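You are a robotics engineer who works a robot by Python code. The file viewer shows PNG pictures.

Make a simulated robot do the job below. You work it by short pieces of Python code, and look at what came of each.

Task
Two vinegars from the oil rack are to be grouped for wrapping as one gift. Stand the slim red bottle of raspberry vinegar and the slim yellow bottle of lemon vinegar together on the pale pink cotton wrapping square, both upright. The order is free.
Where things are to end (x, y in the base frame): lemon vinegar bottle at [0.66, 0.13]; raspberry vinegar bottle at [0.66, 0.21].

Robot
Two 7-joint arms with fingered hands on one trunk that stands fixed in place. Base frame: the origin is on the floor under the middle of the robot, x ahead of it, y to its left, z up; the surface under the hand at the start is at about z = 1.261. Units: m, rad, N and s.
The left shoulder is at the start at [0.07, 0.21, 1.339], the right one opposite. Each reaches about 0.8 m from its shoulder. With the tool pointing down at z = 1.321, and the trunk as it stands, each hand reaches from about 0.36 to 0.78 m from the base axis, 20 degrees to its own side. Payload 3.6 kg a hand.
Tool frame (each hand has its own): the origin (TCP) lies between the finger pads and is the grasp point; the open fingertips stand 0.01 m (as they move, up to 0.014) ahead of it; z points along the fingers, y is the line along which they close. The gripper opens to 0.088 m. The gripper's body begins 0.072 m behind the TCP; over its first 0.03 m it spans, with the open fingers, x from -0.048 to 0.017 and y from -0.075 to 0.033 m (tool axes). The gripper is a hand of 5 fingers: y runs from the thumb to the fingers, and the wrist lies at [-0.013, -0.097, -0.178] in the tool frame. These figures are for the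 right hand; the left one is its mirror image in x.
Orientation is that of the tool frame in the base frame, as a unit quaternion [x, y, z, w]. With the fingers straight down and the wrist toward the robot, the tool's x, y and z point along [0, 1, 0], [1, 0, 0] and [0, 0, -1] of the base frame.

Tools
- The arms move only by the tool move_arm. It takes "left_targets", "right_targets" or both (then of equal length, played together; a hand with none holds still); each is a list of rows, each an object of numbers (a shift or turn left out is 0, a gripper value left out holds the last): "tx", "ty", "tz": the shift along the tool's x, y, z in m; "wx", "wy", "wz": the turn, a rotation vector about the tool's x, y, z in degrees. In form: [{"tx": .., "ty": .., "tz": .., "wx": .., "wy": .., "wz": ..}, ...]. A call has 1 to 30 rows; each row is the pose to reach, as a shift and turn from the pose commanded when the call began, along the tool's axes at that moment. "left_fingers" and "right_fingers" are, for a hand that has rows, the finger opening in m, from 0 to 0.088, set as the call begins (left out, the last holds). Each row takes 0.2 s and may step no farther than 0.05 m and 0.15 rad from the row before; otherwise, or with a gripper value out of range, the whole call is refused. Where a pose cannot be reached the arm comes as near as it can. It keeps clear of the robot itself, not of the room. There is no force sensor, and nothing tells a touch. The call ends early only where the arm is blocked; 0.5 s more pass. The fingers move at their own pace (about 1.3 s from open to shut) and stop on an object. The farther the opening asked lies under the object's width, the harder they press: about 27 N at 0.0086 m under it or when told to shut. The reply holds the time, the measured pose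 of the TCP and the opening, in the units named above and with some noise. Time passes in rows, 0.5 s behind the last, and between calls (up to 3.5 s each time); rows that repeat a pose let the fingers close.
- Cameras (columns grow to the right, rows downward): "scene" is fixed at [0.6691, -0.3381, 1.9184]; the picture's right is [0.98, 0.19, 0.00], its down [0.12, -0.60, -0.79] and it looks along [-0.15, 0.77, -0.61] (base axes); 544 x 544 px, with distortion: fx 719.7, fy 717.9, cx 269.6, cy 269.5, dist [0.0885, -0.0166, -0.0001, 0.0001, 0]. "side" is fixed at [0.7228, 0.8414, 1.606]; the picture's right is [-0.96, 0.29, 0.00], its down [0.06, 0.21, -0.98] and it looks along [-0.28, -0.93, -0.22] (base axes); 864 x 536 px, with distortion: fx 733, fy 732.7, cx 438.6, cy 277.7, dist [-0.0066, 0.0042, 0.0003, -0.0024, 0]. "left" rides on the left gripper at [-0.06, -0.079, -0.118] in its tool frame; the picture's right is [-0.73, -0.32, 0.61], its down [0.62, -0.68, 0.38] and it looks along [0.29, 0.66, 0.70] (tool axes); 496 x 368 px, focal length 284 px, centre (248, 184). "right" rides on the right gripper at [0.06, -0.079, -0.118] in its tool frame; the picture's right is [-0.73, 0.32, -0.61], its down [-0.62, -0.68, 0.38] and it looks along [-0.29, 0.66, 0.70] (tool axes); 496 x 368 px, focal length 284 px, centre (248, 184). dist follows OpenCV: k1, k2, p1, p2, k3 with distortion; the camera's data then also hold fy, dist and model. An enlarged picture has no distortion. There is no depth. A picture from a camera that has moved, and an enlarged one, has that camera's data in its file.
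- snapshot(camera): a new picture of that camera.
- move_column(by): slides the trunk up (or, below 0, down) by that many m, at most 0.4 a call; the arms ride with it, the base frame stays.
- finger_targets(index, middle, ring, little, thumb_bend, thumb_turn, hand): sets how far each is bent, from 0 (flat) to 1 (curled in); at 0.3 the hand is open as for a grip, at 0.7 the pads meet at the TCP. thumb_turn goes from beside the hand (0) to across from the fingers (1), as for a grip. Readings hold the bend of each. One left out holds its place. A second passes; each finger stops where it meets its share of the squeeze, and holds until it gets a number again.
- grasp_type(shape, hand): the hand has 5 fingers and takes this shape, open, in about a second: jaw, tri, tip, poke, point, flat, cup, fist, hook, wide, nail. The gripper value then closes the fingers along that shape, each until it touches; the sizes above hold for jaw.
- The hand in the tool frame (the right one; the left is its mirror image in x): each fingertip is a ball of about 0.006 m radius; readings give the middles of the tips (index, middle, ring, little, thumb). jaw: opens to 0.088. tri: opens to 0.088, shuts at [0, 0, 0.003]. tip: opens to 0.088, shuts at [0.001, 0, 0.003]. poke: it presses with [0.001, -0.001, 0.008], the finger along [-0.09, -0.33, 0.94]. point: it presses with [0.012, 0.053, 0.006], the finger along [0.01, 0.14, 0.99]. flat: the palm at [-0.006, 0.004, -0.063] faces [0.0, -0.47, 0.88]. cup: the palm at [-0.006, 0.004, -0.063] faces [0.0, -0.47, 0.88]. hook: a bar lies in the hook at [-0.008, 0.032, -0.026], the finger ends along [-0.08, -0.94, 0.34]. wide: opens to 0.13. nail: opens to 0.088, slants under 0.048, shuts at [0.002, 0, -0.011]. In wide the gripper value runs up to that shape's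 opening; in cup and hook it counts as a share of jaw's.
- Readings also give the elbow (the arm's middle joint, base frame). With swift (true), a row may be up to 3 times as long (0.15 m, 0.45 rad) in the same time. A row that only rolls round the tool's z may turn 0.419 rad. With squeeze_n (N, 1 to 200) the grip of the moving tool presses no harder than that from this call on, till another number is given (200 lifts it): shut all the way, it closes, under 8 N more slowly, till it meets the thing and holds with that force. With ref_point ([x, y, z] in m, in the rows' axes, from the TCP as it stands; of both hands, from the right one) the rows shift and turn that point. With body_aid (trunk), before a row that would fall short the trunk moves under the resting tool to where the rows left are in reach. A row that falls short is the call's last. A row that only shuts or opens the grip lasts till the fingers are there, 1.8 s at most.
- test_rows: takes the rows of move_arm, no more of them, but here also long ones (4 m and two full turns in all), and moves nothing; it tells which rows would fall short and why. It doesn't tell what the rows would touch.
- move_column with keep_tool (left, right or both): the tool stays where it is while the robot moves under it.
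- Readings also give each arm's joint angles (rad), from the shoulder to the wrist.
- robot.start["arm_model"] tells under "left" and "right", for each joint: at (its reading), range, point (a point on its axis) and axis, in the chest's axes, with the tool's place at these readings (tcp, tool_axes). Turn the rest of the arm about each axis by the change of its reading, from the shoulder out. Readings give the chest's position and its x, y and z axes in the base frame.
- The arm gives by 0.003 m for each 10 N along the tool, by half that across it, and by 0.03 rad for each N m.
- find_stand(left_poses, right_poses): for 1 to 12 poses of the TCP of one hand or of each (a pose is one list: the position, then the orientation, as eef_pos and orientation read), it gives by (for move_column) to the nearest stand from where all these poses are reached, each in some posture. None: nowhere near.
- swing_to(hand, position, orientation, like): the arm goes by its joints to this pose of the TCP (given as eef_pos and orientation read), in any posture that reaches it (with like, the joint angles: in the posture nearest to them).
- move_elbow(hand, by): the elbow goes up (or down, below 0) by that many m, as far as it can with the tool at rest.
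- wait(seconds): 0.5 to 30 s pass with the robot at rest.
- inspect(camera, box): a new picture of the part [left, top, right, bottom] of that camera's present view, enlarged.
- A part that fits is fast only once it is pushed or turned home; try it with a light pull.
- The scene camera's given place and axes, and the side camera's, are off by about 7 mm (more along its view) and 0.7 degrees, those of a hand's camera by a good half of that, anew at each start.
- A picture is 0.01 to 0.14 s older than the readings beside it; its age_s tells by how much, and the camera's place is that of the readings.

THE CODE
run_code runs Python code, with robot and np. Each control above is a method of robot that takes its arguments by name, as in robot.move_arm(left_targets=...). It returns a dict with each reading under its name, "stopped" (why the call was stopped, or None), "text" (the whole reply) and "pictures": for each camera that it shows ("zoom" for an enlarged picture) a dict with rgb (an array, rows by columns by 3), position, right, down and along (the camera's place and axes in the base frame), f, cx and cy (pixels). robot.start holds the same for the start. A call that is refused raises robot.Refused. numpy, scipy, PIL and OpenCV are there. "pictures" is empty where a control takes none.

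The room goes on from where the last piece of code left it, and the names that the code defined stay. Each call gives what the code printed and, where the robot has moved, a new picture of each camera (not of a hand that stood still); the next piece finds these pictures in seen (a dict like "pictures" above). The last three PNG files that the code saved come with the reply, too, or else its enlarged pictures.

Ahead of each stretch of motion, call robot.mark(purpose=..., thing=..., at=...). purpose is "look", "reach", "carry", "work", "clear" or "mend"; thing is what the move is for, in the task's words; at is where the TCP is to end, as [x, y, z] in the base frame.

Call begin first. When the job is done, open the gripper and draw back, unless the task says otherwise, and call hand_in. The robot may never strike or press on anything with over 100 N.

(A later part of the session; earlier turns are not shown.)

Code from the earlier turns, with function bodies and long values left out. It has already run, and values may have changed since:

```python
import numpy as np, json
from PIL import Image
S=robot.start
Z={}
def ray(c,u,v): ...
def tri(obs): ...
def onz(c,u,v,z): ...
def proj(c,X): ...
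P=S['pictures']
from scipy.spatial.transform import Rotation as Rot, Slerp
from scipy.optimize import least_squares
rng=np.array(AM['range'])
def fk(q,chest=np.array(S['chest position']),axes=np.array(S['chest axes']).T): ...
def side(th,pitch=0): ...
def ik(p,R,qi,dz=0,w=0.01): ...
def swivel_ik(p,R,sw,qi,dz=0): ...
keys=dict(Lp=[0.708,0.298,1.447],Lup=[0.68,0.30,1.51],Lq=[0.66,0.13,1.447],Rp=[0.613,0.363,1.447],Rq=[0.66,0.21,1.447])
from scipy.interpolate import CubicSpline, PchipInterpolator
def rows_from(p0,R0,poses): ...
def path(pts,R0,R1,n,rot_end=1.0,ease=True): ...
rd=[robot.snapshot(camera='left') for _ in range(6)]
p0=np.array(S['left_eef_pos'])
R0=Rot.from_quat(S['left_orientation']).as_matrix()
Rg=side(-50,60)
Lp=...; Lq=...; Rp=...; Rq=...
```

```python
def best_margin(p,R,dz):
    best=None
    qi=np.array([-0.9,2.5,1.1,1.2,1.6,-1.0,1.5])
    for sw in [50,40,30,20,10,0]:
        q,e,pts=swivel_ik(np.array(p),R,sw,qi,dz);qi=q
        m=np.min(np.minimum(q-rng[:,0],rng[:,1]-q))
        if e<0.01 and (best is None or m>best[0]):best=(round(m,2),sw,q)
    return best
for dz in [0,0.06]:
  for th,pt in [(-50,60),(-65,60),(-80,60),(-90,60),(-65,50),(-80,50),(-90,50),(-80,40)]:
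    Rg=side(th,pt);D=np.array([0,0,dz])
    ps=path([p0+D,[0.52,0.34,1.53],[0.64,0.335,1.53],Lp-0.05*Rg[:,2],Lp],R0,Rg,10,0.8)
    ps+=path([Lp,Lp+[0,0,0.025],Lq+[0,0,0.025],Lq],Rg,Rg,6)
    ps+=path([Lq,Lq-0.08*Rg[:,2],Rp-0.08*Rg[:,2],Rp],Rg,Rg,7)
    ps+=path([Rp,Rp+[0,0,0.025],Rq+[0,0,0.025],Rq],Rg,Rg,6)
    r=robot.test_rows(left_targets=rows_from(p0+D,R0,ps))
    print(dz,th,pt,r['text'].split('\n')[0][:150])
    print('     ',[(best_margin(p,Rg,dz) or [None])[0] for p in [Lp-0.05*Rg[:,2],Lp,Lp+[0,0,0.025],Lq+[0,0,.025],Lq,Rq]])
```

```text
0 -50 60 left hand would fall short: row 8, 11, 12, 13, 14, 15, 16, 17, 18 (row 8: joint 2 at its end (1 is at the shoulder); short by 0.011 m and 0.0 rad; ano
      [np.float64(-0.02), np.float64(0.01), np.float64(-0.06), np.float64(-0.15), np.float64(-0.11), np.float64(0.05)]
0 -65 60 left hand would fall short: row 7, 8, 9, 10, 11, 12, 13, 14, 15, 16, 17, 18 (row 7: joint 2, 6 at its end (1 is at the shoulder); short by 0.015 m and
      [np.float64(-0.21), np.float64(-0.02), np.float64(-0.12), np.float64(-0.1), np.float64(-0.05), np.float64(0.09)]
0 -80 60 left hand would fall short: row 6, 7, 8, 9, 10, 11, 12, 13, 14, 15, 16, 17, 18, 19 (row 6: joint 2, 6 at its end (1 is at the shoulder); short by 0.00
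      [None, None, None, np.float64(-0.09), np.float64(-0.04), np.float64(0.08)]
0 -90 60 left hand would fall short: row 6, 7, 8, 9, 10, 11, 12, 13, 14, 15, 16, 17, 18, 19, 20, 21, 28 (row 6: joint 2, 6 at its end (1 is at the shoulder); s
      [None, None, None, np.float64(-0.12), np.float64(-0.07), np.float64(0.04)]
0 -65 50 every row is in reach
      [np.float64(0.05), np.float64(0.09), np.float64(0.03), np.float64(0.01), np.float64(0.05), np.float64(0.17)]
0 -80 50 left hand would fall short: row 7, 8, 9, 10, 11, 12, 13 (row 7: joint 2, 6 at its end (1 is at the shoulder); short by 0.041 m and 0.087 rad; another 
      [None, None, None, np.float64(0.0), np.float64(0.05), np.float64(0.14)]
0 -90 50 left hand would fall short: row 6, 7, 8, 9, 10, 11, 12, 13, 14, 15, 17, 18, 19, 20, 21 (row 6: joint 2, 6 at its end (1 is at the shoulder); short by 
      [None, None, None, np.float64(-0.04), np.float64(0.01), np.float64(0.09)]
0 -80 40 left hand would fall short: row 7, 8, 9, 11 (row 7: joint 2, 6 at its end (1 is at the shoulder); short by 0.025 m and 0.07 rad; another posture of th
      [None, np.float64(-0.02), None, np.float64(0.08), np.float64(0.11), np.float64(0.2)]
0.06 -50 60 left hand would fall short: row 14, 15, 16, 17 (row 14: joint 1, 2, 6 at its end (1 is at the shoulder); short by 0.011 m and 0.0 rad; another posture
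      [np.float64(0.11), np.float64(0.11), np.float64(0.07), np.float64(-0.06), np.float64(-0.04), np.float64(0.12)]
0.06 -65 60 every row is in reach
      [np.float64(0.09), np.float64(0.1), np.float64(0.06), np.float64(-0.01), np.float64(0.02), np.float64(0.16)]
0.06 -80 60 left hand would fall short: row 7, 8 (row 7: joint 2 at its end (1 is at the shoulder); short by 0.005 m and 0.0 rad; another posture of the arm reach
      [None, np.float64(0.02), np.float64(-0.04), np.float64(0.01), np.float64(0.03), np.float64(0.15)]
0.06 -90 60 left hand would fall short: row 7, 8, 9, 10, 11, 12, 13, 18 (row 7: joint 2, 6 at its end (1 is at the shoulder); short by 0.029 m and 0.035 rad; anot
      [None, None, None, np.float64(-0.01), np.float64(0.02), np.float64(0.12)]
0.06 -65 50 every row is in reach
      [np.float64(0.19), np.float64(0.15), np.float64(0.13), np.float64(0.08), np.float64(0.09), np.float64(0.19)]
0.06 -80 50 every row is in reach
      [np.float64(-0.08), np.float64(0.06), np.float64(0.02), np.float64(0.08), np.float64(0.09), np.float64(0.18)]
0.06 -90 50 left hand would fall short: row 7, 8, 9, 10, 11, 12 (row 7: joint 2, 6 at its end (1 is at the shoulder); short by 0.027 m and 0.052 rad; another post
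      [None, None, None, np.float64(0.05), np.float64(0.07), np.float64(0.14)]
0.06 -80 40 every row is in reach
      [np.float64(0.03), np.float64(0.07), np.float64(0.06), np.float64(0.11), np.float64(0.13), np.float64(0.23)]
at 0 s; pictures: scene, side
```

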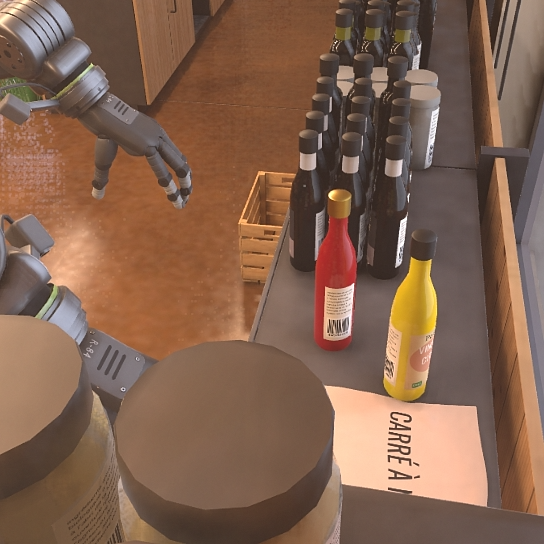

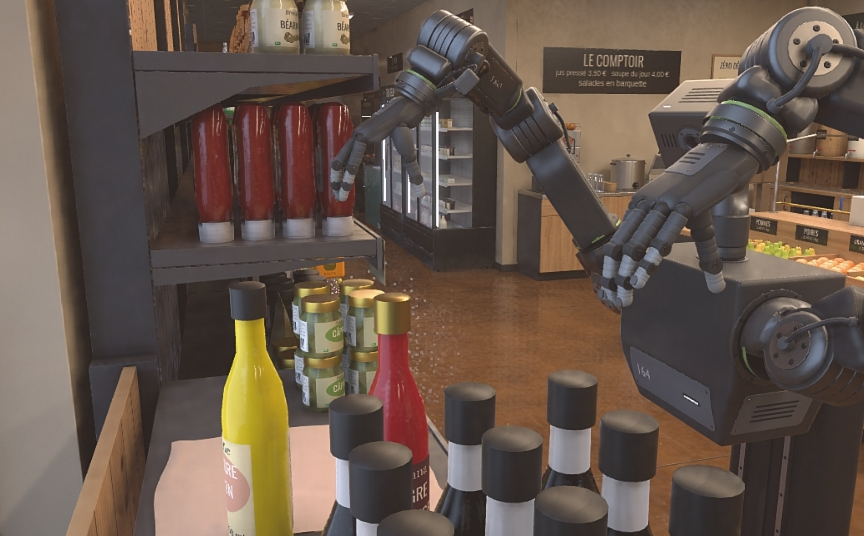

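```python
from PIL import ImageDraw
r=robot.inspect(camera='side',box=[580,80,820,340]);cs_=r['pictures']['zoom']
r=robot.inspect(camera='scene',box=[10,20,220,230]);cc_=r['pictures']['zoom']
def cyl(c,rad,z0,z1,n=40):
    a=np.linspace(0,2*np.pi,n)
    return [np.stack([c[0]+rad*np.cos(a),c[1]+rad*np.sin(a),np.full(n,z)],1) for z in (z0,z1)]
def draw(c,items,name):
    im=Image.fromarray(c['rgb']).copy();d=ImageDraw.Draw(im)
    for X,col in items:
        uv=proj(c,X)
        if len(uv)==1: d.ellipse([uv[0][0]-3,uv[0][1]-3,uv[0][0]+3,uv[0][1]+3],outline=col)
        else: d.line([tuple(x) for x in uv],fill=col,width=1)
    im.save(name)
items=[]
for (th,pt),col in [((-65,55),'red'),((-60,60),'lime')]:
    Rg=side(th,pt)
    for X in cyl([0.613,0.363],0.0135,1.4575,1.481)+cyl([0.708,0.298],0.0135,1.4575,1.481):
        T=(X-Lp)@Rg; items.append((p0+T@R0.T,col))
    T=(cyl([0.613,0.363],0.0135,1.4575,1.481)[1]-Lp)@Rg;print(th,pt,T[np.argmin(T[:,0])])
for t in S['left_fingertips']: items.append(((p0+R0@np.array(t))[None],'cyan'))
items.append(((p0+R0@np.array([0.013,-0.097,-0.178]))[None],'cyan'))
draw(cs_,items,'a.png');draw(cc_,items,'b.png')
```

```text
-65 55 [ 0.051 -0.059 -0.077]
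-60 60 [ 0.061 -0.051 -0.075]
at 0 s; pictures: a.png, b.png
```

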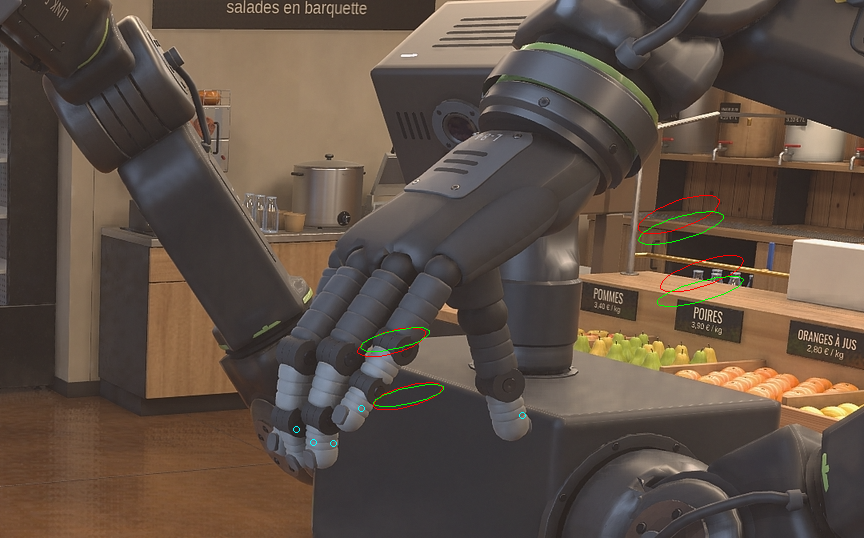

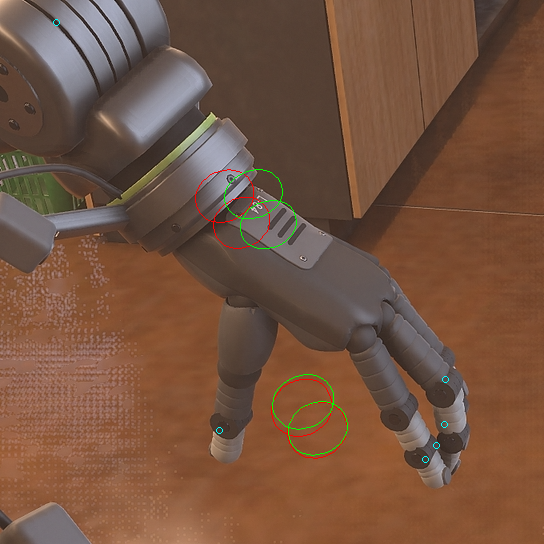

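```python
def corr(c,x,Rt=None):
    # x: 3 shift, 3 rot in the camera's own axes
    B=np.stack([c['right'],c['down'],c['along']],1)
    B2=B@Rot.from_rotvec(x[3:]).as_matrix()
    d=dict(c);d['position']=np.array(c['position'])+B@x[:3];d['right'],d['down'],d['along']=B2.T
    return d
CAMS=['scene','side','left','right']
SIG={'scene':[.004,.004,.007,.007,.007,.007],'side':[.004,.004,.007,.007,.007,.007],'left':[.0025,.0025,.004,.004,.004,.004],'right':[.0025,.0025,.004,.004,.004,.004]}
tipL=[p0+R0@np.array(t) for t in S['left_fingertips']]
# (camera name, picture, u, v, point name or xyz, sigma in m)
OBS=[('side',cs_,512,424,tipL[4],.0012),('side',cs_,322,453,tipL[2],.0012),('side',cs_,349,416,tipL[3],.0012),
('scene',cc_,225,449,tipL[4],.0012),('scene',cc_,431,474,tipL[0],.0012),
('scene',Z['scene1'],196,55,'red',.0006),('left',Z['left1'],117,140,'red',.0006),('side',Z['side1'],562,72,'red',.0006),
('scene',Z['scene1'],379,143,'yel',.0006),('side',Z['side1'],281,49,'yel',.0006),
('scene',Z['scene2'],128,173,'d1',.001),('side',P['side'],573,380,'d1',.001),('scene',Z['scene2'],334,188,'d3',.001),('side',P['side'],356,403,'d3',.001),
('left',Z['left2'],194,312,'cA',.001),('scene',Z['scene1'],490,513,'cB',.001),('right',P['right'],37,4,'cB',.003),
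('side',Z['side1'],134,353,'cC',.001),('right',P['right'],160,111,'cC',.002),('right',P['right'],24,237,'cD',.002),
('right',P['right'],143,219,'j1',.002),('side',Z['side1'],513,66,'j1',.001),('right',P['right'],170,170,'j2',.002),('side',Z['side1'],422,75,'j2',.001)]
PT0=dict(red=[.613,.363,1.481],yel=[.708,.298,1.481],d1=[.555,.52,1.473],d3=[.669,.523,1.473],cA=[.53,.28,1.262],cB=[.79,.28,1.262],cC=[.79,.06,1.262],cD=[.53,.06,1.262],j1=[.56,-.01,1.39],j2=[.618,0,1.39])
def BA(OBS,PT0,extra=None,show=True):
    names=list(PT0)
    def un(x): return {c:x[6*i:6*i+6] for i,c in enumerate(CAMS)},{n:x[24+3*i:27+3*i] for i,n in enumerate(names)}
    def f(x):
        C,Q=un(x);r=[C[c]/np.array(SIG[c]) for c in CAMS]
        for cn,c,u,v,pt,s in OBS:
            X=Q[pt] if isinstance(pt,str) else pt
            c2=corr(c,C[cn]);z=(X-c2['position'])@c2['along']
            r.append((proj(c2,X)[0]-[u,v])*z/c['f']/s)
        for n in ['cA','cB','cC','cD']: r.append([(Q[n][2]-1.262)/.002])
        r.append([(Q['j1'][2]-Q['j2'][2])/.001,(Q['d1'][2]-Q['d3'][2])/.001])
        if extra: r.append(extra(Q))
        return np.concatenate(r)
    x0=np.r_[np.zeros(24),np.concatenate([PT0[n] for n in names])]
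    s=least_squares(f,x0,x_scale=0.003);C,Q=un(s.x)
    sd=np.sqrt(np.diag(np.linalg.inv(s.jac.T@s.jac)));_,Qs=un(sd)
    if show:
        for n in names: print(n,np.round(Q[n],4).tolist(),np.round(Qs[n]*1000,1))
        for c in CAMS: print(c,C[c]*1000)
        print('res',np.round(s.fun[24:24+2*len(OBS)],1))
    return C,Q
C,Q=BA(OBS,PT0)
```

```text
red [0.6112, 0.3641, 1.4851] [1.3 1.7 0.9]
yel [0.7064, 0.2996, 1.4853] [1.7 2.3 1.2]
d1 [0.553, 0.5256, 1.4759] [1.4 2.3 1.2]
d3 [0.6668, 0.5262, 1.4762] [1.7 2.9 1.3]
cA [0.5331, 0.2847, 1.262] [3.4 2.3 2. ]
cB [0.7933, 0.2795, 1.2621] [2.7 3.1 1.9]
cC [0.7878, 0.0599, 1.2629] [2.7 2.9 1.7]
cD [0.5272, 0.0651, 1.262] [3.  2.9 2. ]
j1 [0.5571, -0.0087, 1.3957] [2.  2.9 1.8]
j2 [0.615, -0.0014, 1.3957] [2.1 2.9 1.8]
scene [-0.844 -1.702  2.092  4.537 -3.218 10.223]
side [ 2.362 -1.705 -7.459  1.999 -0.596 -2.518]
left [-3.557 -1.709 -4.518  1.888 -3.213 -0.695]
right [-1.118  1.256 -0.175 -1.525 -1.612 -0.924]
res [-0.4 -0.1  0.4 -0.5  0.3  0.3 -0.  -0.9  0.1 -0.   0.   0.3 -0.3 -0.2  0.2  0.1 -0.1 -0.  -0.1  0.   0.2  0.   0.2 -0.3 -0.2  0.  -0.2  0.2 -0.  -0.   0.
  0.1 -0.1 -0.1 -0.2  0.  -0.4  0.5 -0.   0.   0.1 -0.   0.   0.   0.  -0.   0.   0. ]
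at 0 s; pictures: none, as the robot has not moved
```

```python
caps=[]
for x,zt in [(-0.005,0.002),(0.009,0.003),(0.023,0),(0.036,-0.016)]:
    caps+=[((x,0.022,-0.057),(x,0.05,-0.03),0.009),((x,0.05,-0.03),(x,0.05,zt),0.008)]
caps+=[((0,-0.035,-0.06),(0,-0.05,-0.02),0.013),((0,-0.05,-0.02),(0,-0.05,0.002),0.008),((0.034,0.015,-0.06),(0.028,-0.04,-0.095),0.014),((0,0.015,-0.06),(0,-0.04,-0.095),0.017),
 ((0.013,-0.058,-0.126),(0.013,-0.07,-0.142),0.037),((0.013,-0.09,-0.17),(0.013,-0.097,-0.178),0.052),((-0.06,-0.079,-0.118),(-0.065,-0.09,-0.13),0.025)]
HP=np.array([np.array(a)*(1-t)+np.array(b)*t for a,b,_ in caps for t in np.linspace(0,1,8)]);HR=np.repeat([c[2] for c in caps],8)
prof=np.array([(1.261,.0255),(1.39,.0255),(1.436,.011),(1.461,.011),(1.4615,.0135),(1.485,.0135)])
zz=np.linspace(1.261,1.485,120);rr=np.interp(zz,prof[:,0],prof[:,1])
def clear(p,R,b):
    W=p+HP@R.T;rad=np.linalg.norm(W[:,:2]-np.array(b)[:2],axis=1)
    d=np.sqrt(np.maximum(rad[:,None]-rr[None],0)**2+(W[:,2:3]-zz[None])**2).min(1)-HR
    return round(float(d.min()),3)
Rg=side(-63,56)
ZG=1.450
Lc=np.array([*Q['yel'][:2],ZG]);Rc=np.array([*Q['red'][:2],ZG])
off=np.array([0.001,0,0.002])   # pinch centre in the tool frame
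Lp=Lc-Rg@off;Rp=Rc-Rg@off
pre=Lp-0.045*Rg[:,2]
D=np.array([0,0,0.06])
ps=path([p0+D,[0.60,0.335,1.535],[0.665,0.33,1.52],pre],R0,Rg,12,0.9)
for p,R in ps+[(Lp,Rg)]: print(p,clear(p,R,Rc),clear(p,R,Lc))
Lq=np.array([0.66,0.13,ZG])-Rg@off;Rq=np.array([0.66,0.21,ZG])-Rg@off
allp=ps[1::2]+[(Lp,Rg)]+path([Lp,Lp+[0,0,0.025],Lq+[0,0,0.025],Lq],Rg,Rg,6)+path([Lq,Lq-0.07*Rg[:,2],Rp-0.07*Rg[:,2],Rp],Rg,Rg,7)+path([Rp,Rp+[0,0,0.025],Rq+[0,0,0.025],Rq],Rg,Rg,6)
print(robot.test_rows(left_targets=rows_from(p0+D,R0,allp))['text'])
print([(best_margin(p,Rg,0.06) or [None])[0] for p in [pre,Lp,Lp+[0,0,0.025],Lq+[0,0,.025],Lq,Rq]])
print('red grip vs dark',[clear(Rp,Rg,b) for b in [(.553,.526),(.61,.526),(.667,.526)]],'red place vs lemon',clear(Rq,Rg,(0.66,0.13)))
```

```text
[0.389 0.343 1.532] 0.157 0.253
[0.409 0.343 1.533] 0.139 0.234
[0.436 0.342 1.534] 0.113 0.208
[0.469 0.341 1.534] 0.085 0.177
[0.506 0.34  1.535] 0.056 0.144
[0.545 0.338 1.535] 0.038 0.111
[0.583 0.336 1.535] 0.034 0.083
[0.62  0.334 1.533] 0.044 0.061
[0.652 0.332 1.525] 0.048 0.046
[0.676 0.328 1.513] 0.045 0.038
[0.689 0.324 1.498] 0.042 0.033
[0.695 0.322 1.49 ] 0.041 0.033
[0.706 0.3   1.452] 0.02 0.012
every row is in reach
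left fingertips at the last pose, as now bent (base frame): [[0.704, 0.227, 1.394], [0.7, 0.237, 1.385], [0.694, 0.249, 1.38], [0.683, 0.265, 1.386], [0.614, 0.186, 1.392]]
[np.float64(0.13), np.float64(0.12), np.float64(0.1), np.float64(0.02), np.float64(0.04), np.float64(0.17)]
red grip vs dark [0.08, 0.073, 0.08] red place vs lemon 0.051
at 0 s; pictures: scene, side
```

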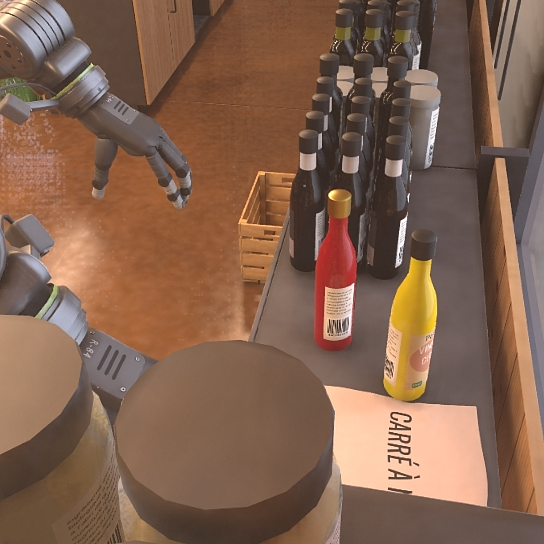

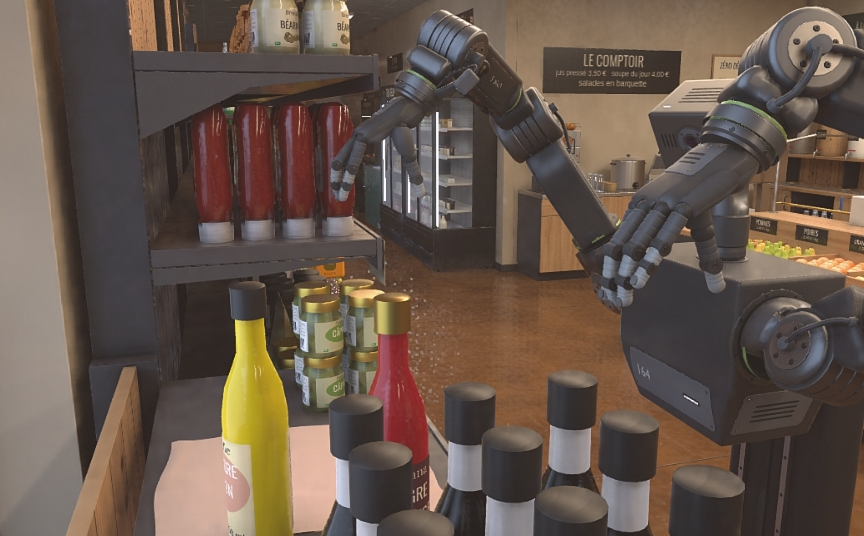

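```python
def pose(r): return np.array(r['left_eef_pos']),Rot.from_quat(r['left_orientation']).as_matrix()
robot.mark(purpose='reach',thing='lemon vinegar bottle',at=[float(v) for v in Lp])
r1=robot.move_column(by=0.06)
r2=robot.grasp_type(shape='tri',hand='left')
print(r1['text']);print(r2['text'])
pc,Rc_=pose(r2)
assert abs(pc[2]-1.532)<0.01
ps=path([pc,[0.60,0.335,1.535],[0.665,0.33,1.52],pre],Rc_,Rg,12,0.9)
rows=rows_from(pc,Rc_,ps)
t=robot.test_rows(left_targets=rows);print(t['text'])
if 'every row' in t['text']:
    r=robot.move_arm(left_targets=rows,left_fingers=0.07);print(r['text'])
    pm,Rm=pose(r);print(pm-pre,np.degrees(Rot.from_matrix(Rm@Rg.T).as_rotvec()))
```

```text
t: 1.2
left_eef_pos: [0.3777, 0.344, 1.531]
left_orientation: [0.707, 0.707, -0.002, 0.0]
left_width: 0.0876
left_shape: jaw
left_bend: [0.3, 0.3, 0.3, 0.3, 0.3, 0.97]
left_fingertips: [[-0.0053, 0.049, 0.0013], [0.0089, 0.0499, 0.0028], [0.0229, 0.0497, -0.0001], [0.0359, 0.0475, -0.0161], [0.0001, -0.0498, 0.0008]]
left_joint angles: [0.37, 2.251, 0.239, 1.878, 2.18, -1.3, 0.401]
left_elbow: [0.0231, 0.443, 1.5953]
right_eef_pos: [0.5256, -0.0456, 1.5744]
right_orientation: [0.708, 0.706, -0.001, -0.001]
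right_width: 0.0875
right_shape: jaw
right_bend: [0.3, 0.3, 0.3, 0.3, 0.3, 0.97]
right_fingertips: [[0.0052, 0.0491, 0.0022], [-0.0089, 0.0502, 0.0034], [-0.0223, 0.0506, 0.0], [-0.036, 0.0481, -0.0151], [0.0002, -0.0503, 0.0004]]
right_joint angles: [2.601, 0.248, -2.005, 1.216, -1.101, 1.408, -2.292]
right_elbow: [0.2393, -0.2624, 1.6551]
trunk travel left (down, up): [-0.935, 0.005]
chest position: [0.0029, 0.0007, 1.3998]
chest axes: [[1.0, 0.0, -0.0016], [0.0, 1.0, -0.001], [0.0016, 0.001, 1.0]]
t: 2.1
left_eef_pos: [0.378, 0.3423, 1.5307]
left_orientation: [0.707, 0.707, -0.002, 0.0]
left_width: 0.0863
left_shape: tri
left_bend: [0.31, 0.3, 0.92, 0.93, 0.3, 0.97]
left_fingertips: [[-0.0065, 0.0486, 0.0026], [0.0068, 0.0502, 0.0029], [0.0204, -0.0068, -0.0419], [0.0308, -0.0066, -0.0476], [0.0001, -0.0498, 0.0008]]
left_joint angles: [0.37, 2.255, 0.243, 1.874, 2.183, -1.302, 0.403]
left_elbow: [0.0239, 0.4445, 1.5953]
right_eef_pos: [0.526, -0.0453, 1.5747]
right_orientation: [0.708, 0.706, -0.001, 0.0]
right_width: 0.0875
right_shape: jaw
right_bend: [0.3, 0.3, 0.3, 0.3, 0.3, 0.97]
right_fingertips: [[0.0052, 0.0491, 0.0022], [-0.0089, 0.0502, 0.0034], [-0.0223, 0.0506, 0.0], [-0.036, 0.0481, -0.0151], [0.0002, -0.0503, 0.0004]]
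right_joint angles: [2.601, 0.244, -2.005, 1.211, -1.1, 1.41, -2.295]
right_elbow: [0.2385, -0.2571, 1.6543]
trunk travel left (down, up): [-0.935, 0.005]
chest position: [0.0032, 0.0008, 1.3994]
chest axes: [[1.0, 0.0, -0.0018], [0.0, 1.0, -0.0011], [0.0018, 0.0011, 1.0]]
every row is in reach
left fingertips at the last pose, as now bent (base frame): [[0.74, 0.338, 1.495], [0.736, 0.348, 1.486], [0.668, 0.355, 1.515], [0.663, 0.364, 1.515], [0.649, 0.299, 1.491]]
t: 5.9
left_eef_pos: [0.6937, 0.3218, 1.4917]
left_orientation: [0.501, 0.814, -0.152, 0.253]
left_width: 0.069
left_shape: tri
left_bend: [0.38, 0.39, 0.95, 0.96, 0.39, 0.98]
left_fingertips: [[-0.0068, 0.0404, 0.0041], [0.0079, 0.041, 0.0028], [0.0209, -0.0063, -0.0461], [0.0313, -0.0074, -0.0532], [-0.0001, -0.0423, 0.0029]]
left_joint angles: [-0.789, 2.491, 0.796, 0.939, 2.244, -0.892, 0.757]
left_elbow: [0.2664, 0.3804, 1.5669]
right_eef_pos: [0.5261, -0.0456, 1.5754]
right_orientation: [0.708, 0.706, -0.001, 0.0]
right_width: 0.0875
right_shape: jaw
right_bend: [0.3, 0.3, 0.3, 0.3, 0.3, 0.97]
right_fingertips: [[0.0052, 0.0491, 0.0022], [-0.0089, 0.0502, 0.0034], [-0.0223, 0.0506, 0.0], [-0.036, 0.0481, -0.0151], [0.0002, -0.0503, 0.0004]]
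right_joint angles: [2.604, 0.246, -2.004, 1.216, -1.1, 1.41, -2.292]
right_elbow: [0.2358, -0.2608, 1.6525]
left joints allow a turn about the tool's z of: [1.047, -0.349]
trunk travel left (down, up): [-0.935, 0.005]
chest position: [0.0028, 0.0019, 1.4001]
chest axes: [[1.0, 0.0, -0.0029], [0.0, 1.0, -0.0009], [0.0029, 0.0009, 1.0]]
[-0.001 -0.     0.002] [-0.127 -0.453 -0.117]
at 6 s; pictures: scene, right, left, side
```

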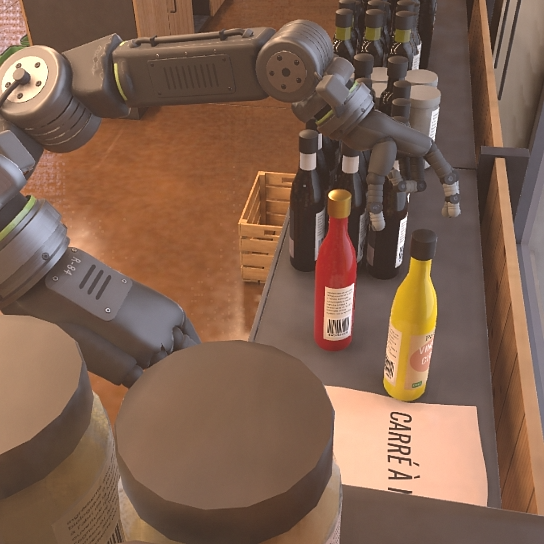

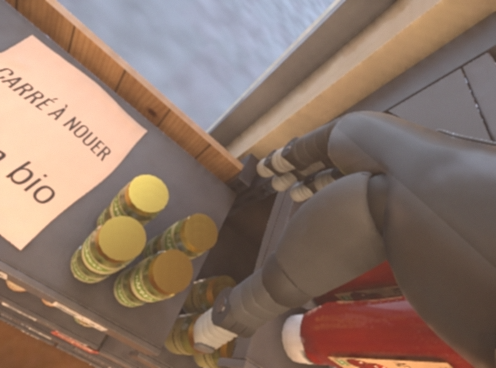

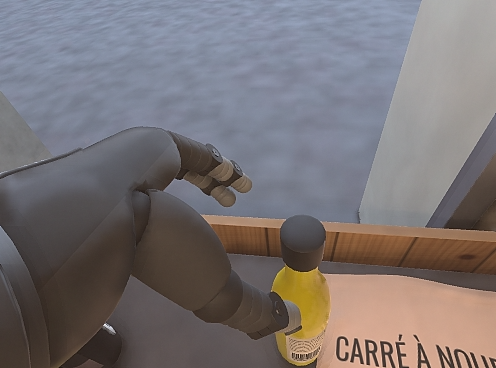

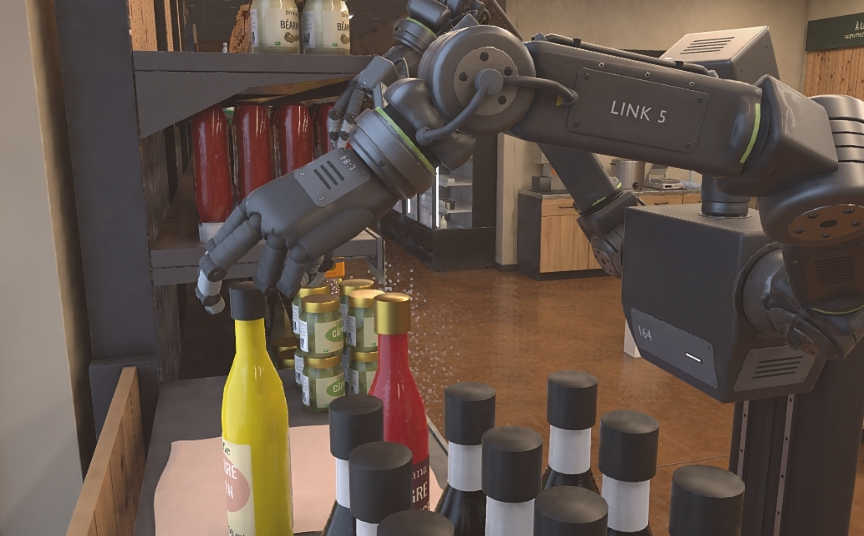

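```python
rA=r;pA,RA=pose(rA)
tipsA=[pA+RA@np.array(t) for t in rA['left_fingertips']]
zs=robot.inspect(camera='scene',box=[355,170,475,290])['pictures']['zoom']
zd=robot.inspect(camera='side',box=[170,240,350,352])['pictures']['zoom']
zl=robot.inspect(camera='left',box=[160,150,420,344])['pictures']['zoom']
for n,c,cn in [('a',zs,'scene'),('b',zd,'side'),('c',zl,'left')]:
    c2=corr(c,C[cn])
    items=[(X,'red') for X in cyl(Q['yel'],0.0135,1.4615,1.485)]+[(t[None],'cyan') for t in tipsA]
    draw(c2,items,n+'.png');print(cn,c['f'],proj(c2,np.array(tipsA)).round(0).tolist(),proj(c2,Q['yel']))
```

```text
scene 3264.1 [[436.0, 204.0], [409.0, 200.0], [174.0, 34.0], [149.0, 9.0], [99.0, 259.0]] [[313.688 297.323]]
side 3519.4 [[185.0, 231.0], [227.0, 297.0], [656.0, 63.0], [714.0, 75.0], [695.0, 176.0]] [[371.813 216.697]]
left 538.2 [[175.0, 64.0], [141.0, 88.0], [26.0, 190.0], [-27.0, 212.0], [263.0, 310.0]] [[272.089 147.92 ]]
at 6 s; pictures: a.png, b.png, c.png
```

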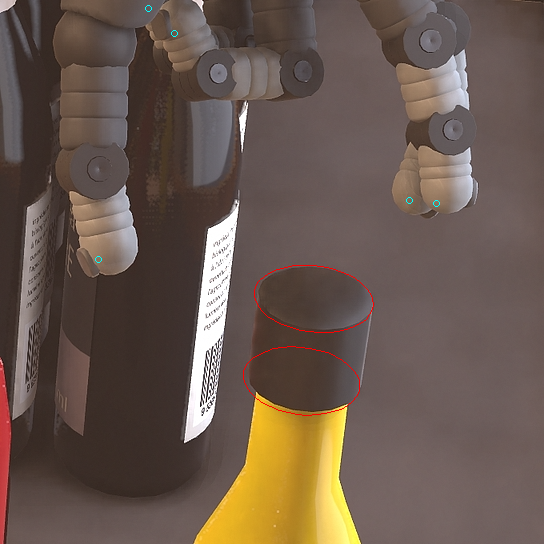

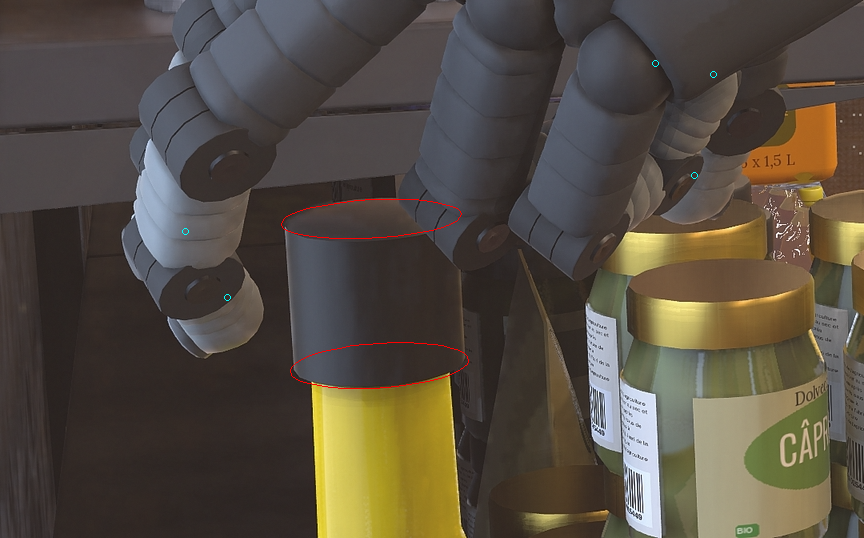

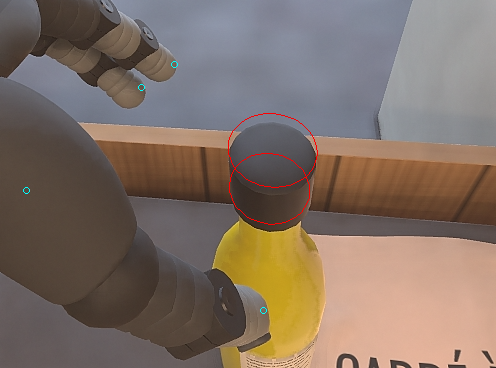

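```python
zl2=robot.inspect(camera='left',box=[190,150,280,217])['pictures']['zoom']
zl3=robot.inspect(camera='left',box=[245,205,395,345])['pictures']['zoom']
zs2=robot.inspect(camera='scene',box=[365,170,465,270])['pictures']['zoom']
Image.fromarray(zl2['rgb']).resize((992,736),Image.BICUBIC).save('a.png')
Image.fromarray(zl3['rgb']).resize((zl3['rgb'].shape[1]*2,zl3['rgb'].shape[0]*2),Image.BICUBIC).save('b.png')
Image.fromarray(zs2['rgb']).resize((1088,1088),Image.BICUBIC).save('c.png')
for c in (zl,zl2,zl3): print(c['position'].round(4).tolist(),c['along'].round(4).tolist(),c['f'],c['rgb'].shape)
print((pA+RA@np.array([-0.06,-0.079,-0.118])).round(4).tolist())
print(proj(zl2,np.array(tipsA))*2,proj(zl3,np.array(tipsA))*2,proj(zl3,Q['yel'])*2)
```

```text
[0.6135, 0.3013, 1.6228] [0.6585, 0.1653, -0.7342] 538.2 (368, 496, 3)
[0.6135, 0.3013, 1.6228] [0.6585, 0.1653, -0.7342] 1558.4 (368, 496, 3)
[0.6135, 0.3013, 1.6228] [0.6585, 0.1653, -0.7342] 745.8 (368, 496, 3)
[0.6149, 0.3009, 1.6225]
[[ 605.582  335.145]
 [ 408.959  476.508]
 [-316.469 1079.644]
 [-636.659 1213.186]
 [1111.187 1796.676]] [[ 101.503 -128.708]
 [   7.406  -61.056]
 [-339.761  227.586]
 [-492.994  291.494]
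 [ 343.469  570.734]] [[375.26  108.184]]
at 6 s; pictures: a.png, b.png, c.png
```

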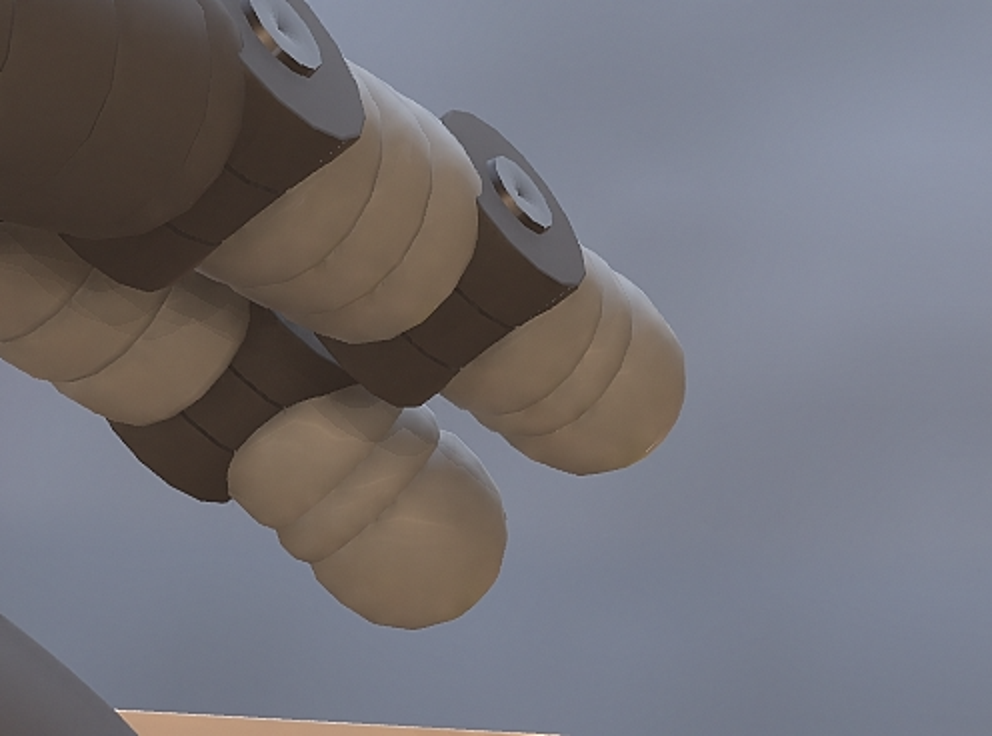

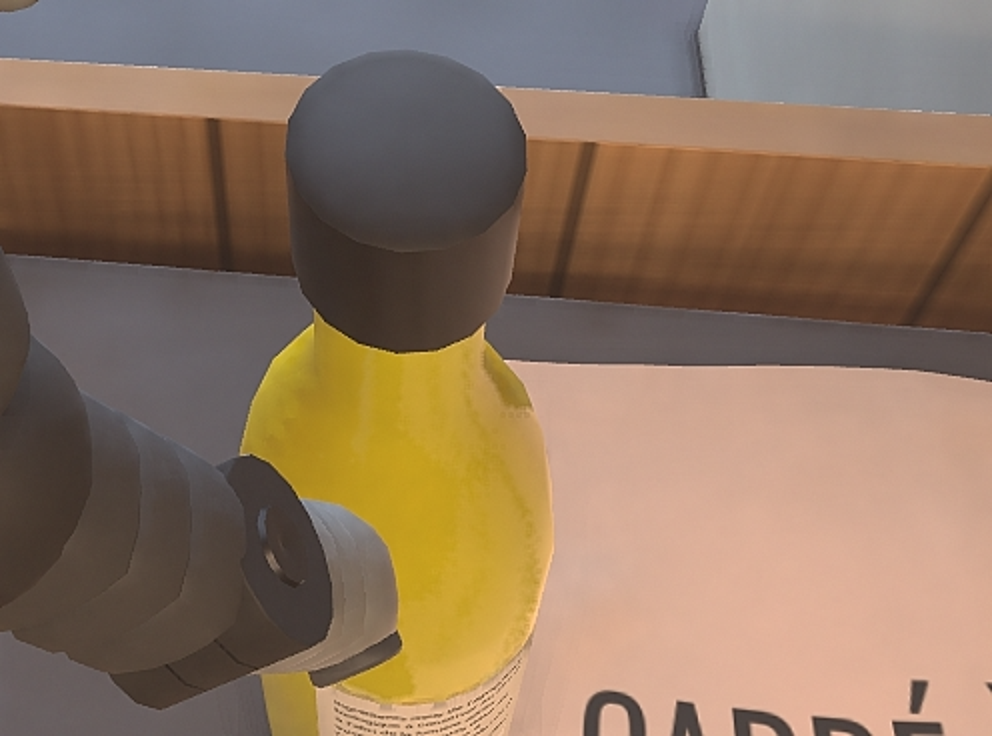

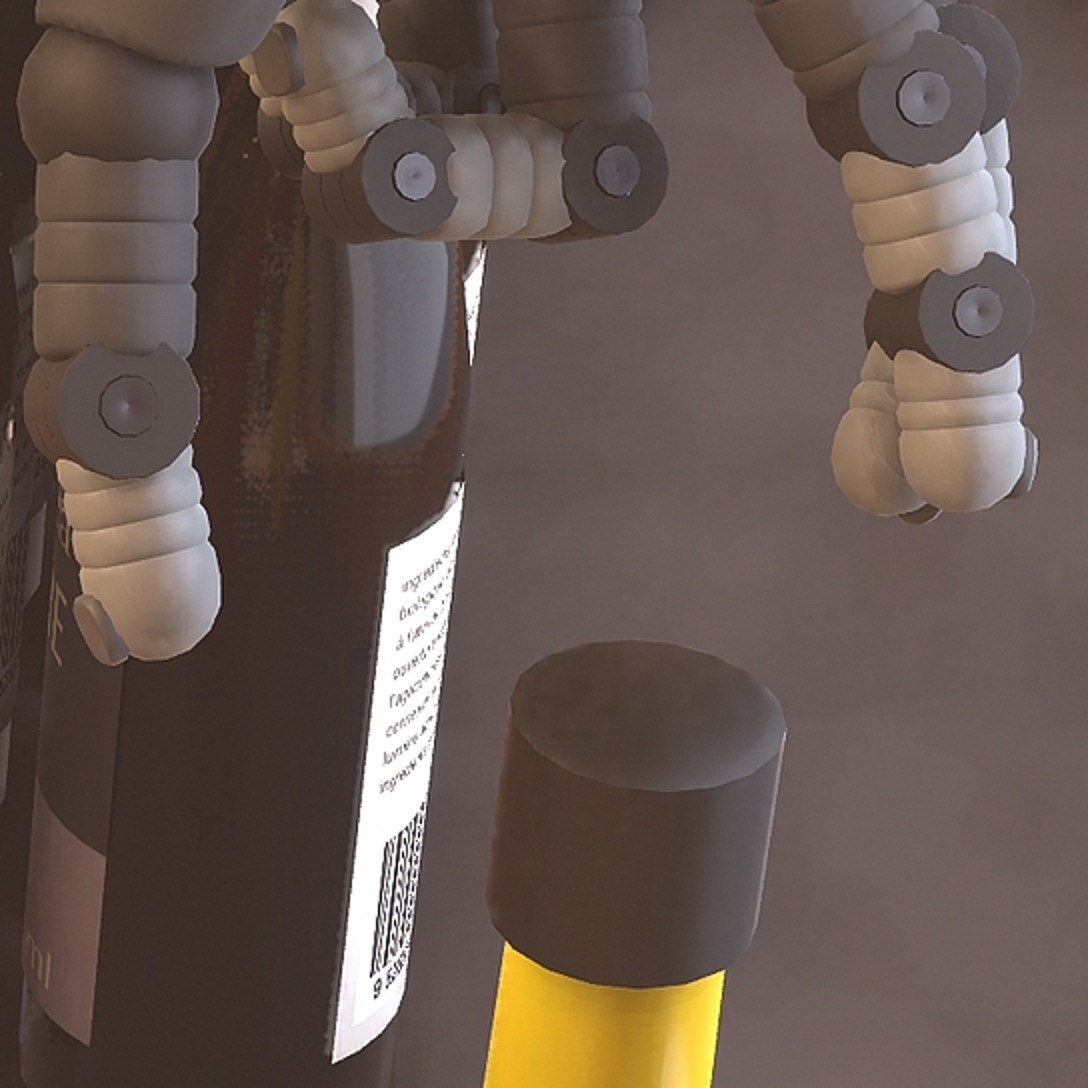

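```python
OBS2=OBS+[('left',zl2,585/2,375/2,'ti',.0004),('left',zl2,408/2,531/2,'tm',.0004),('left',zl3,406/2,150/2,'yel',.0005),('left',zl3,325/2,585/2,'tt',.001),
('scene',zs2,149/2,590/2,'tt',.0004),('scene',zs2,961/2,452/2,'ti',.0004),('scene',zs2,891/2,459/2,'tm',.0004),('scene',zs2,648/2,716/2,'yel',.0004),
('side',zd,224,314,'tm',.0005),('side',zd,372,218,'yel',.0004)]
for sg in [0.001,0.003]:
    PT=dict(PT0,ti=tipsA[0],tm=tipsA[1],tt=tipsA[4])
    def extra(Q):
        d=np.array([Q['ti']-tipsA[0],Q['tm']-tipsA[1],Q['tt']-tipsA[4]]);m=d.mean(0)
        return np.r_[m/sg,(d-m).ravel()/0.0008]
    O=[o if isinstance(o[4],str) else (*o[:5],max(o[5],sg)) for o in OBS2]
    C2,Q2=BA(O,PT,extra)
    m=np.mean([Q2['ti']-tipsA[0],Q2['tm']-tipsA[1],Q2['tt']-tipsA[4]],0)
    print('tip offset base',m*1000,'tool',RA.T@m*1000,'yel rel',(Q2['yel']-m).round(4).tolist(),'red rel',(Q2['red']-m).round(4).tolist())
```

```text
red [0.61, 0.3611, 1.4847] [0.7 1.  0.7]
yel [0.7049, 0.2962, 1.4851] [0.8 1.  0.7]
d1 [0.5523, 0.5229, 1.4756] [1.1 1.8 1. ]
d3 [0.6658, 0.5221, 1.4758] [1.1 2.2 1.1]
cA [0.5327, 0.2815, 1.262] [2.3 1.6 2. ]
cB [0.7902, 0.2773, 1.2622] [1.6 2.5 1.9]
cC [0.7863, 0.0586, 1.2635] [1.8 2.6 1.5]
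cD [0.5262, 0.0642, 1.262] [2.8 2.8 2. ]
j1 [0.5556, -0.0091, 1.3958] [1.6 2.8 1.7]
j2 [0.6134, -0.002, 1.3959] [1.6 2.8 1.7]
ti [0.7336, 0.3351, 1.4931] [0.9 0.8 0.8]
tm [0.728, 0.3463, 1.4845] [0.8 0.8 0.8]
tt [0.6569, 0.3028, 1.4896] [0.8 0.9 0.8]
scene [-1.501 -0.511  5.636  4.98  -4.134 14.618]
side [ 1.533 -2.94  -5.35   0.57   1.818  0.17 ]
left [-0.225 -2.637 -4.514  3.422 -4.234 -3.079]
right [-1.358  2.194 -0.072 -2.41  -1.35  -1.356]
res [-0.5 -0.3  0.3 -0.4  0.3  0.3  0.2 -1.1  0.6 -0.6 -0.3  0.6 -0.9 -0.5  0.1  0.5  0.6  0.3  0.3  0.4 -0.  -0.1 -0.  -0.1 -0.1  0.1 -0.1  0.2  0.   0.   0.1
  0.  -0.2  0.2 -0.1  0.2 -0.2  0.5  0.  -0.  -0.1  0.1 -0.1 -0.1 -0.   0.1 -0.   0.   0.5  0.5  0.   0.5  0.1 -0.8 -0.1 -0.5 -0.3  0.4  0.2 -0.  -0.2 -0.2
 -0.2 -0.1 -0.9 -0.8  0.6  0. ]
tip offset base [0.111 1.742 0.193] tool [ 1.136  0.888 -1.003] yel rel [0.7048, 0.2945, 1.4849] red rel [0.6099, 0.3594, 1.4845]
red [0.6103, 0.3618, 1.4843] [1.2 1.3 1.1]
yel [0.7055, 0.2976, 1.4847] [1.3 1.4 1. ]
d1 [0.552, 0.523, 1.4749] [1.5 2.2 1.4]
d3 [0.6659, 0.5231, 1.4753] [1.5 2.4 1.4]
cA [0.5334, 0.2826, 1.262] [2.6 1.9 2. ]
cB [0.7922, 0.2782, 1.262] [2.1 2.9 1.9]
cC [0.7873, 0.0593, 1.2629] [2.1 2.7 1.6]
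cD [0.5266, 0.0646, 1.262] [2.9 2.9 2. ]
j1 [0.5564, -0.0089, 1.3951] [1.9 2.8 1.9]
j2 [0.6142, -0.0017, 1.3952] [1.9 2.8 1.9]
ti [0.7341, 0.3366, 1.4927] [1.3 1.3 1.1]
tm [0.7285, 0.3477, 1.4842] [1.3 1.3 1.1]
tt [0.6574, 0.3043, 1.4889] [1.2 1.4 1.1]
scene [-1.377 -1.138  4.414  3.204 -3.553  8.62 ]
side [ 2.023 -2.411 -6.366  0.321  0.566 -0.148]
left [-1.718 -2.951 -3.151  2.39  -2.891 -1.877]
right [-1.382  1.826 -0.063 -2.066 -1.379 -0.936]
res [-0.2 -0.3  0.1 -0.4  0.1 -0.1  0.1 -1.1  0.3 -0.7  0.   0.3 -0.4 -0.3  0.2  0.3  0.5  0.2  0.3  0.5  0.  -0.2  0.  -0.2  0.1  0.2  0.2  0.2 -0.   0.   0.
 -0.   0.   0.  -0.2  0.1 -0.3  0.4  0.   0.  -0.1  0.  -0.  -0.1 -0.1  0.1 -0.   0.   0.2  0.3 -0.3  0.5  0.3 -0.9 -0.1 -0.2 -0.1  0.1  0.1  0.2 -0.2 -0.1
 -0.2 -0.3 -1.  -0.8  0.5  0.2]
tip offset base [ 0.616  3.243 -0.321] tool [ 2.346  2.014 -1.199] yel rel [0.7049, 0.2944, 1.485] red rel [0.6097, 0.3586, 1.4846]
at 6 s; pictures: none, as the robot has not moved
```

```python
off=np.array([0.0003,-0.0005,0.004]);ZG=1.4485
Lc=np.array([0.7048,0.2945,ZG]);Lp=Lc-Rg@off
ps=path([pA,Lp],RA,Rg,3)
r=robot.move_arm(left_targets=rows_from(pA,RA,ps))
def brief(r):
    print(r['stopped'],{k:r[k] for k in ['t','left_eef_pos','left_orientation','left_width','left_bend','left_fingertips','left_joint angles']})
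brief(r);rB=r;pB,RB=pose(r);print(pB-Lp,np.degrees(Rot.from_matrix(RB@Rg.T).as_rotvec()))
tipsB=[pB+RB@np.array(t) for t in r['left_fingertips']]
zsB=robot.inspect(camera='scene',box=[372,205,482,315])['pictures']['zoom']
zdB=robot.inspect(camera='side',box=[170,230,430,392])['pictures']['zoom']
zlB=robot.inspect(camera='left',box=[130,130,400,330])['pictures']['zoom']
for n,c,cn in [('a',zsB,'scene'),('b',zdB,'side'),('c',zlB,'left')]:
    c2=corr(c,C2[cn])
    items=[(X,'red') for X in cyl(Q2['yel'],0.0132,1.4615,1.485)]+[((t+m)[None],'cyan') for t in tipsB]
    draw(c2,items,n+'.png')
```

```text
None {'t': 6.9, 'left_eef_pos': [0.7057, 0.2961, 1.4528], 'left_orientation': [0.501, 0.816, -0.152, 0.245], 'left_width': 0.069, 'left_bend': [0.38, 0.39, 0.95, 0.96, 0.39, 0.98], 'left_fingertips': [[-0.0068, 0.0404, 0.0041], [0.0079, 0.041, 0.0028], [0.0209, -0.0063, -0.0461], [0.0313, -0.0074, -0.0532], [-0.0001, -0.0423, 0.0029]], 'left_joint angles': [-0.822, 2.508, 0.759, 1.035, 2.203, -0.787, 0.852]}
[ 0.001 -0.     0.001] [ 0.366  0.351 -0.142]
at 7 s; pictures: scene, left, side, a.png, b.png, c.png
```

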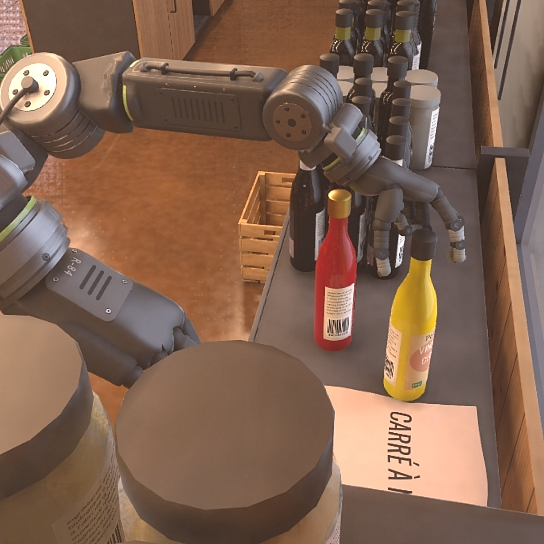

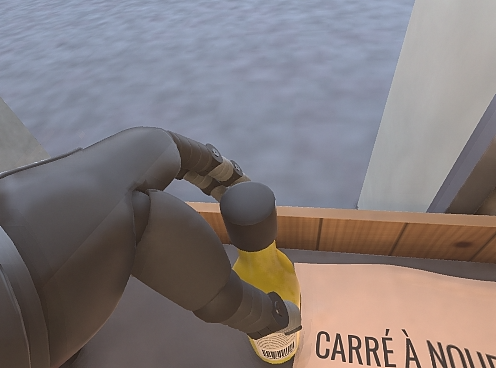

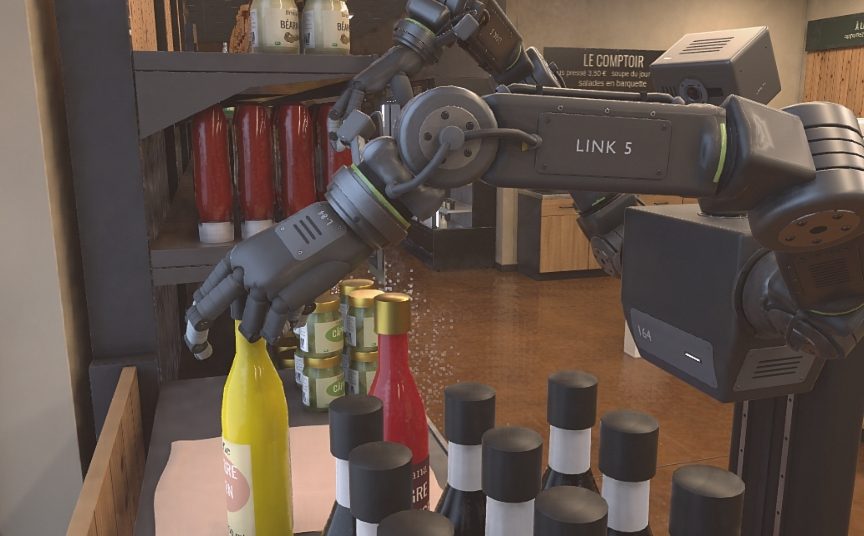

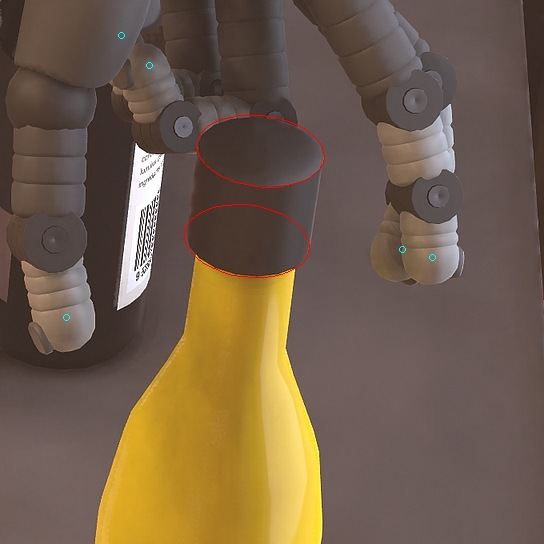

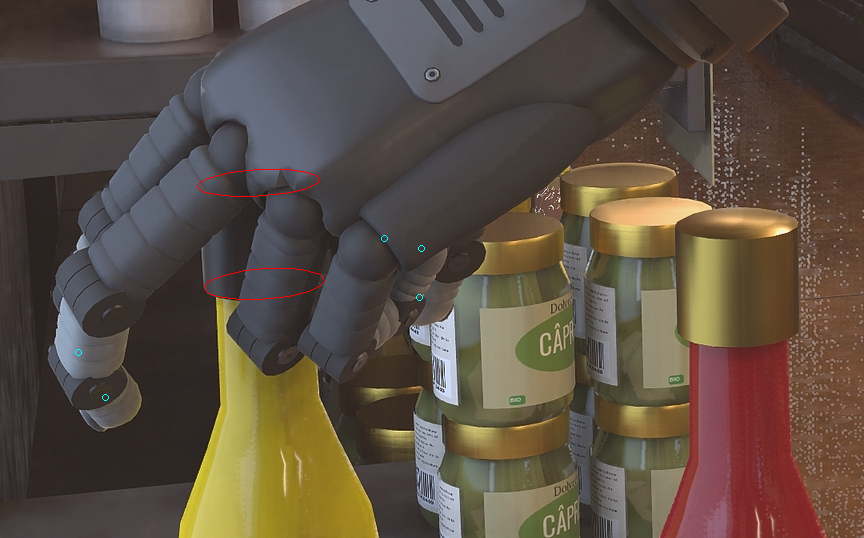

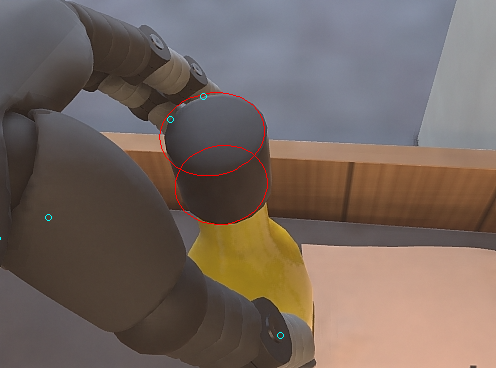

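```python
r=robot.move_arm(left_targets=[dict(tx=0,ty=0,tz=0)],left_fingers=0.0)
brief(r);rC=r;pC,RC=pose(r)
zsC=robot.inspect(camera='scene',box=[310,200,520,410])['pictures']['zoom']
zsC2=robot.inspect(camera='scene',box=[372,205,482,315])['pictures']['zoom']
zdC=robot.inspect(camera='side',box=[120,230,440,536])['pictures']['zoom']
def bottle_items(xy,dz=0,col='red'):
    return [(X,col) for X in cyl(xy,0.0132,1.4615+dz,1.485+dz)+cyl(xy,0.0253,1.266+dz,1.38+dz)]
for n,c,cn in [('a',zsC,'scene'),('b',zsC2,'scene'),('c',zdC,'side')]:
    draw(corr(c,C2[cn]),bottle_items(Q2['yel']),n+'.png')
```

```text
None {'t': 9.5, 'left_eef_pos': [0.7058, 0.2963, 1.4529], 'left_orientation': [0.5, 0.816, -0.151, 0.246], 'left_width': 0.017, 'left_bend': [0.64, 0.63, 0.97, 0.98, 0.6, 1.0], 'left_fingertips': [[-0.0082, 0.0125, 0.0028], [0.0077, 0.013, 0.0021], [0.0217, -0.0064, -0.049], [0.0292, -0.0069, -0.0535], [-0.0005, -0.017, 0.0018]], 'left_joint angles': [-0.822, 2.508, 0.757, 1.035, 2.203, -0.787, 0.852]}
at 10 s; pictures: scene, left, side, a.png, b.png, c.png
```

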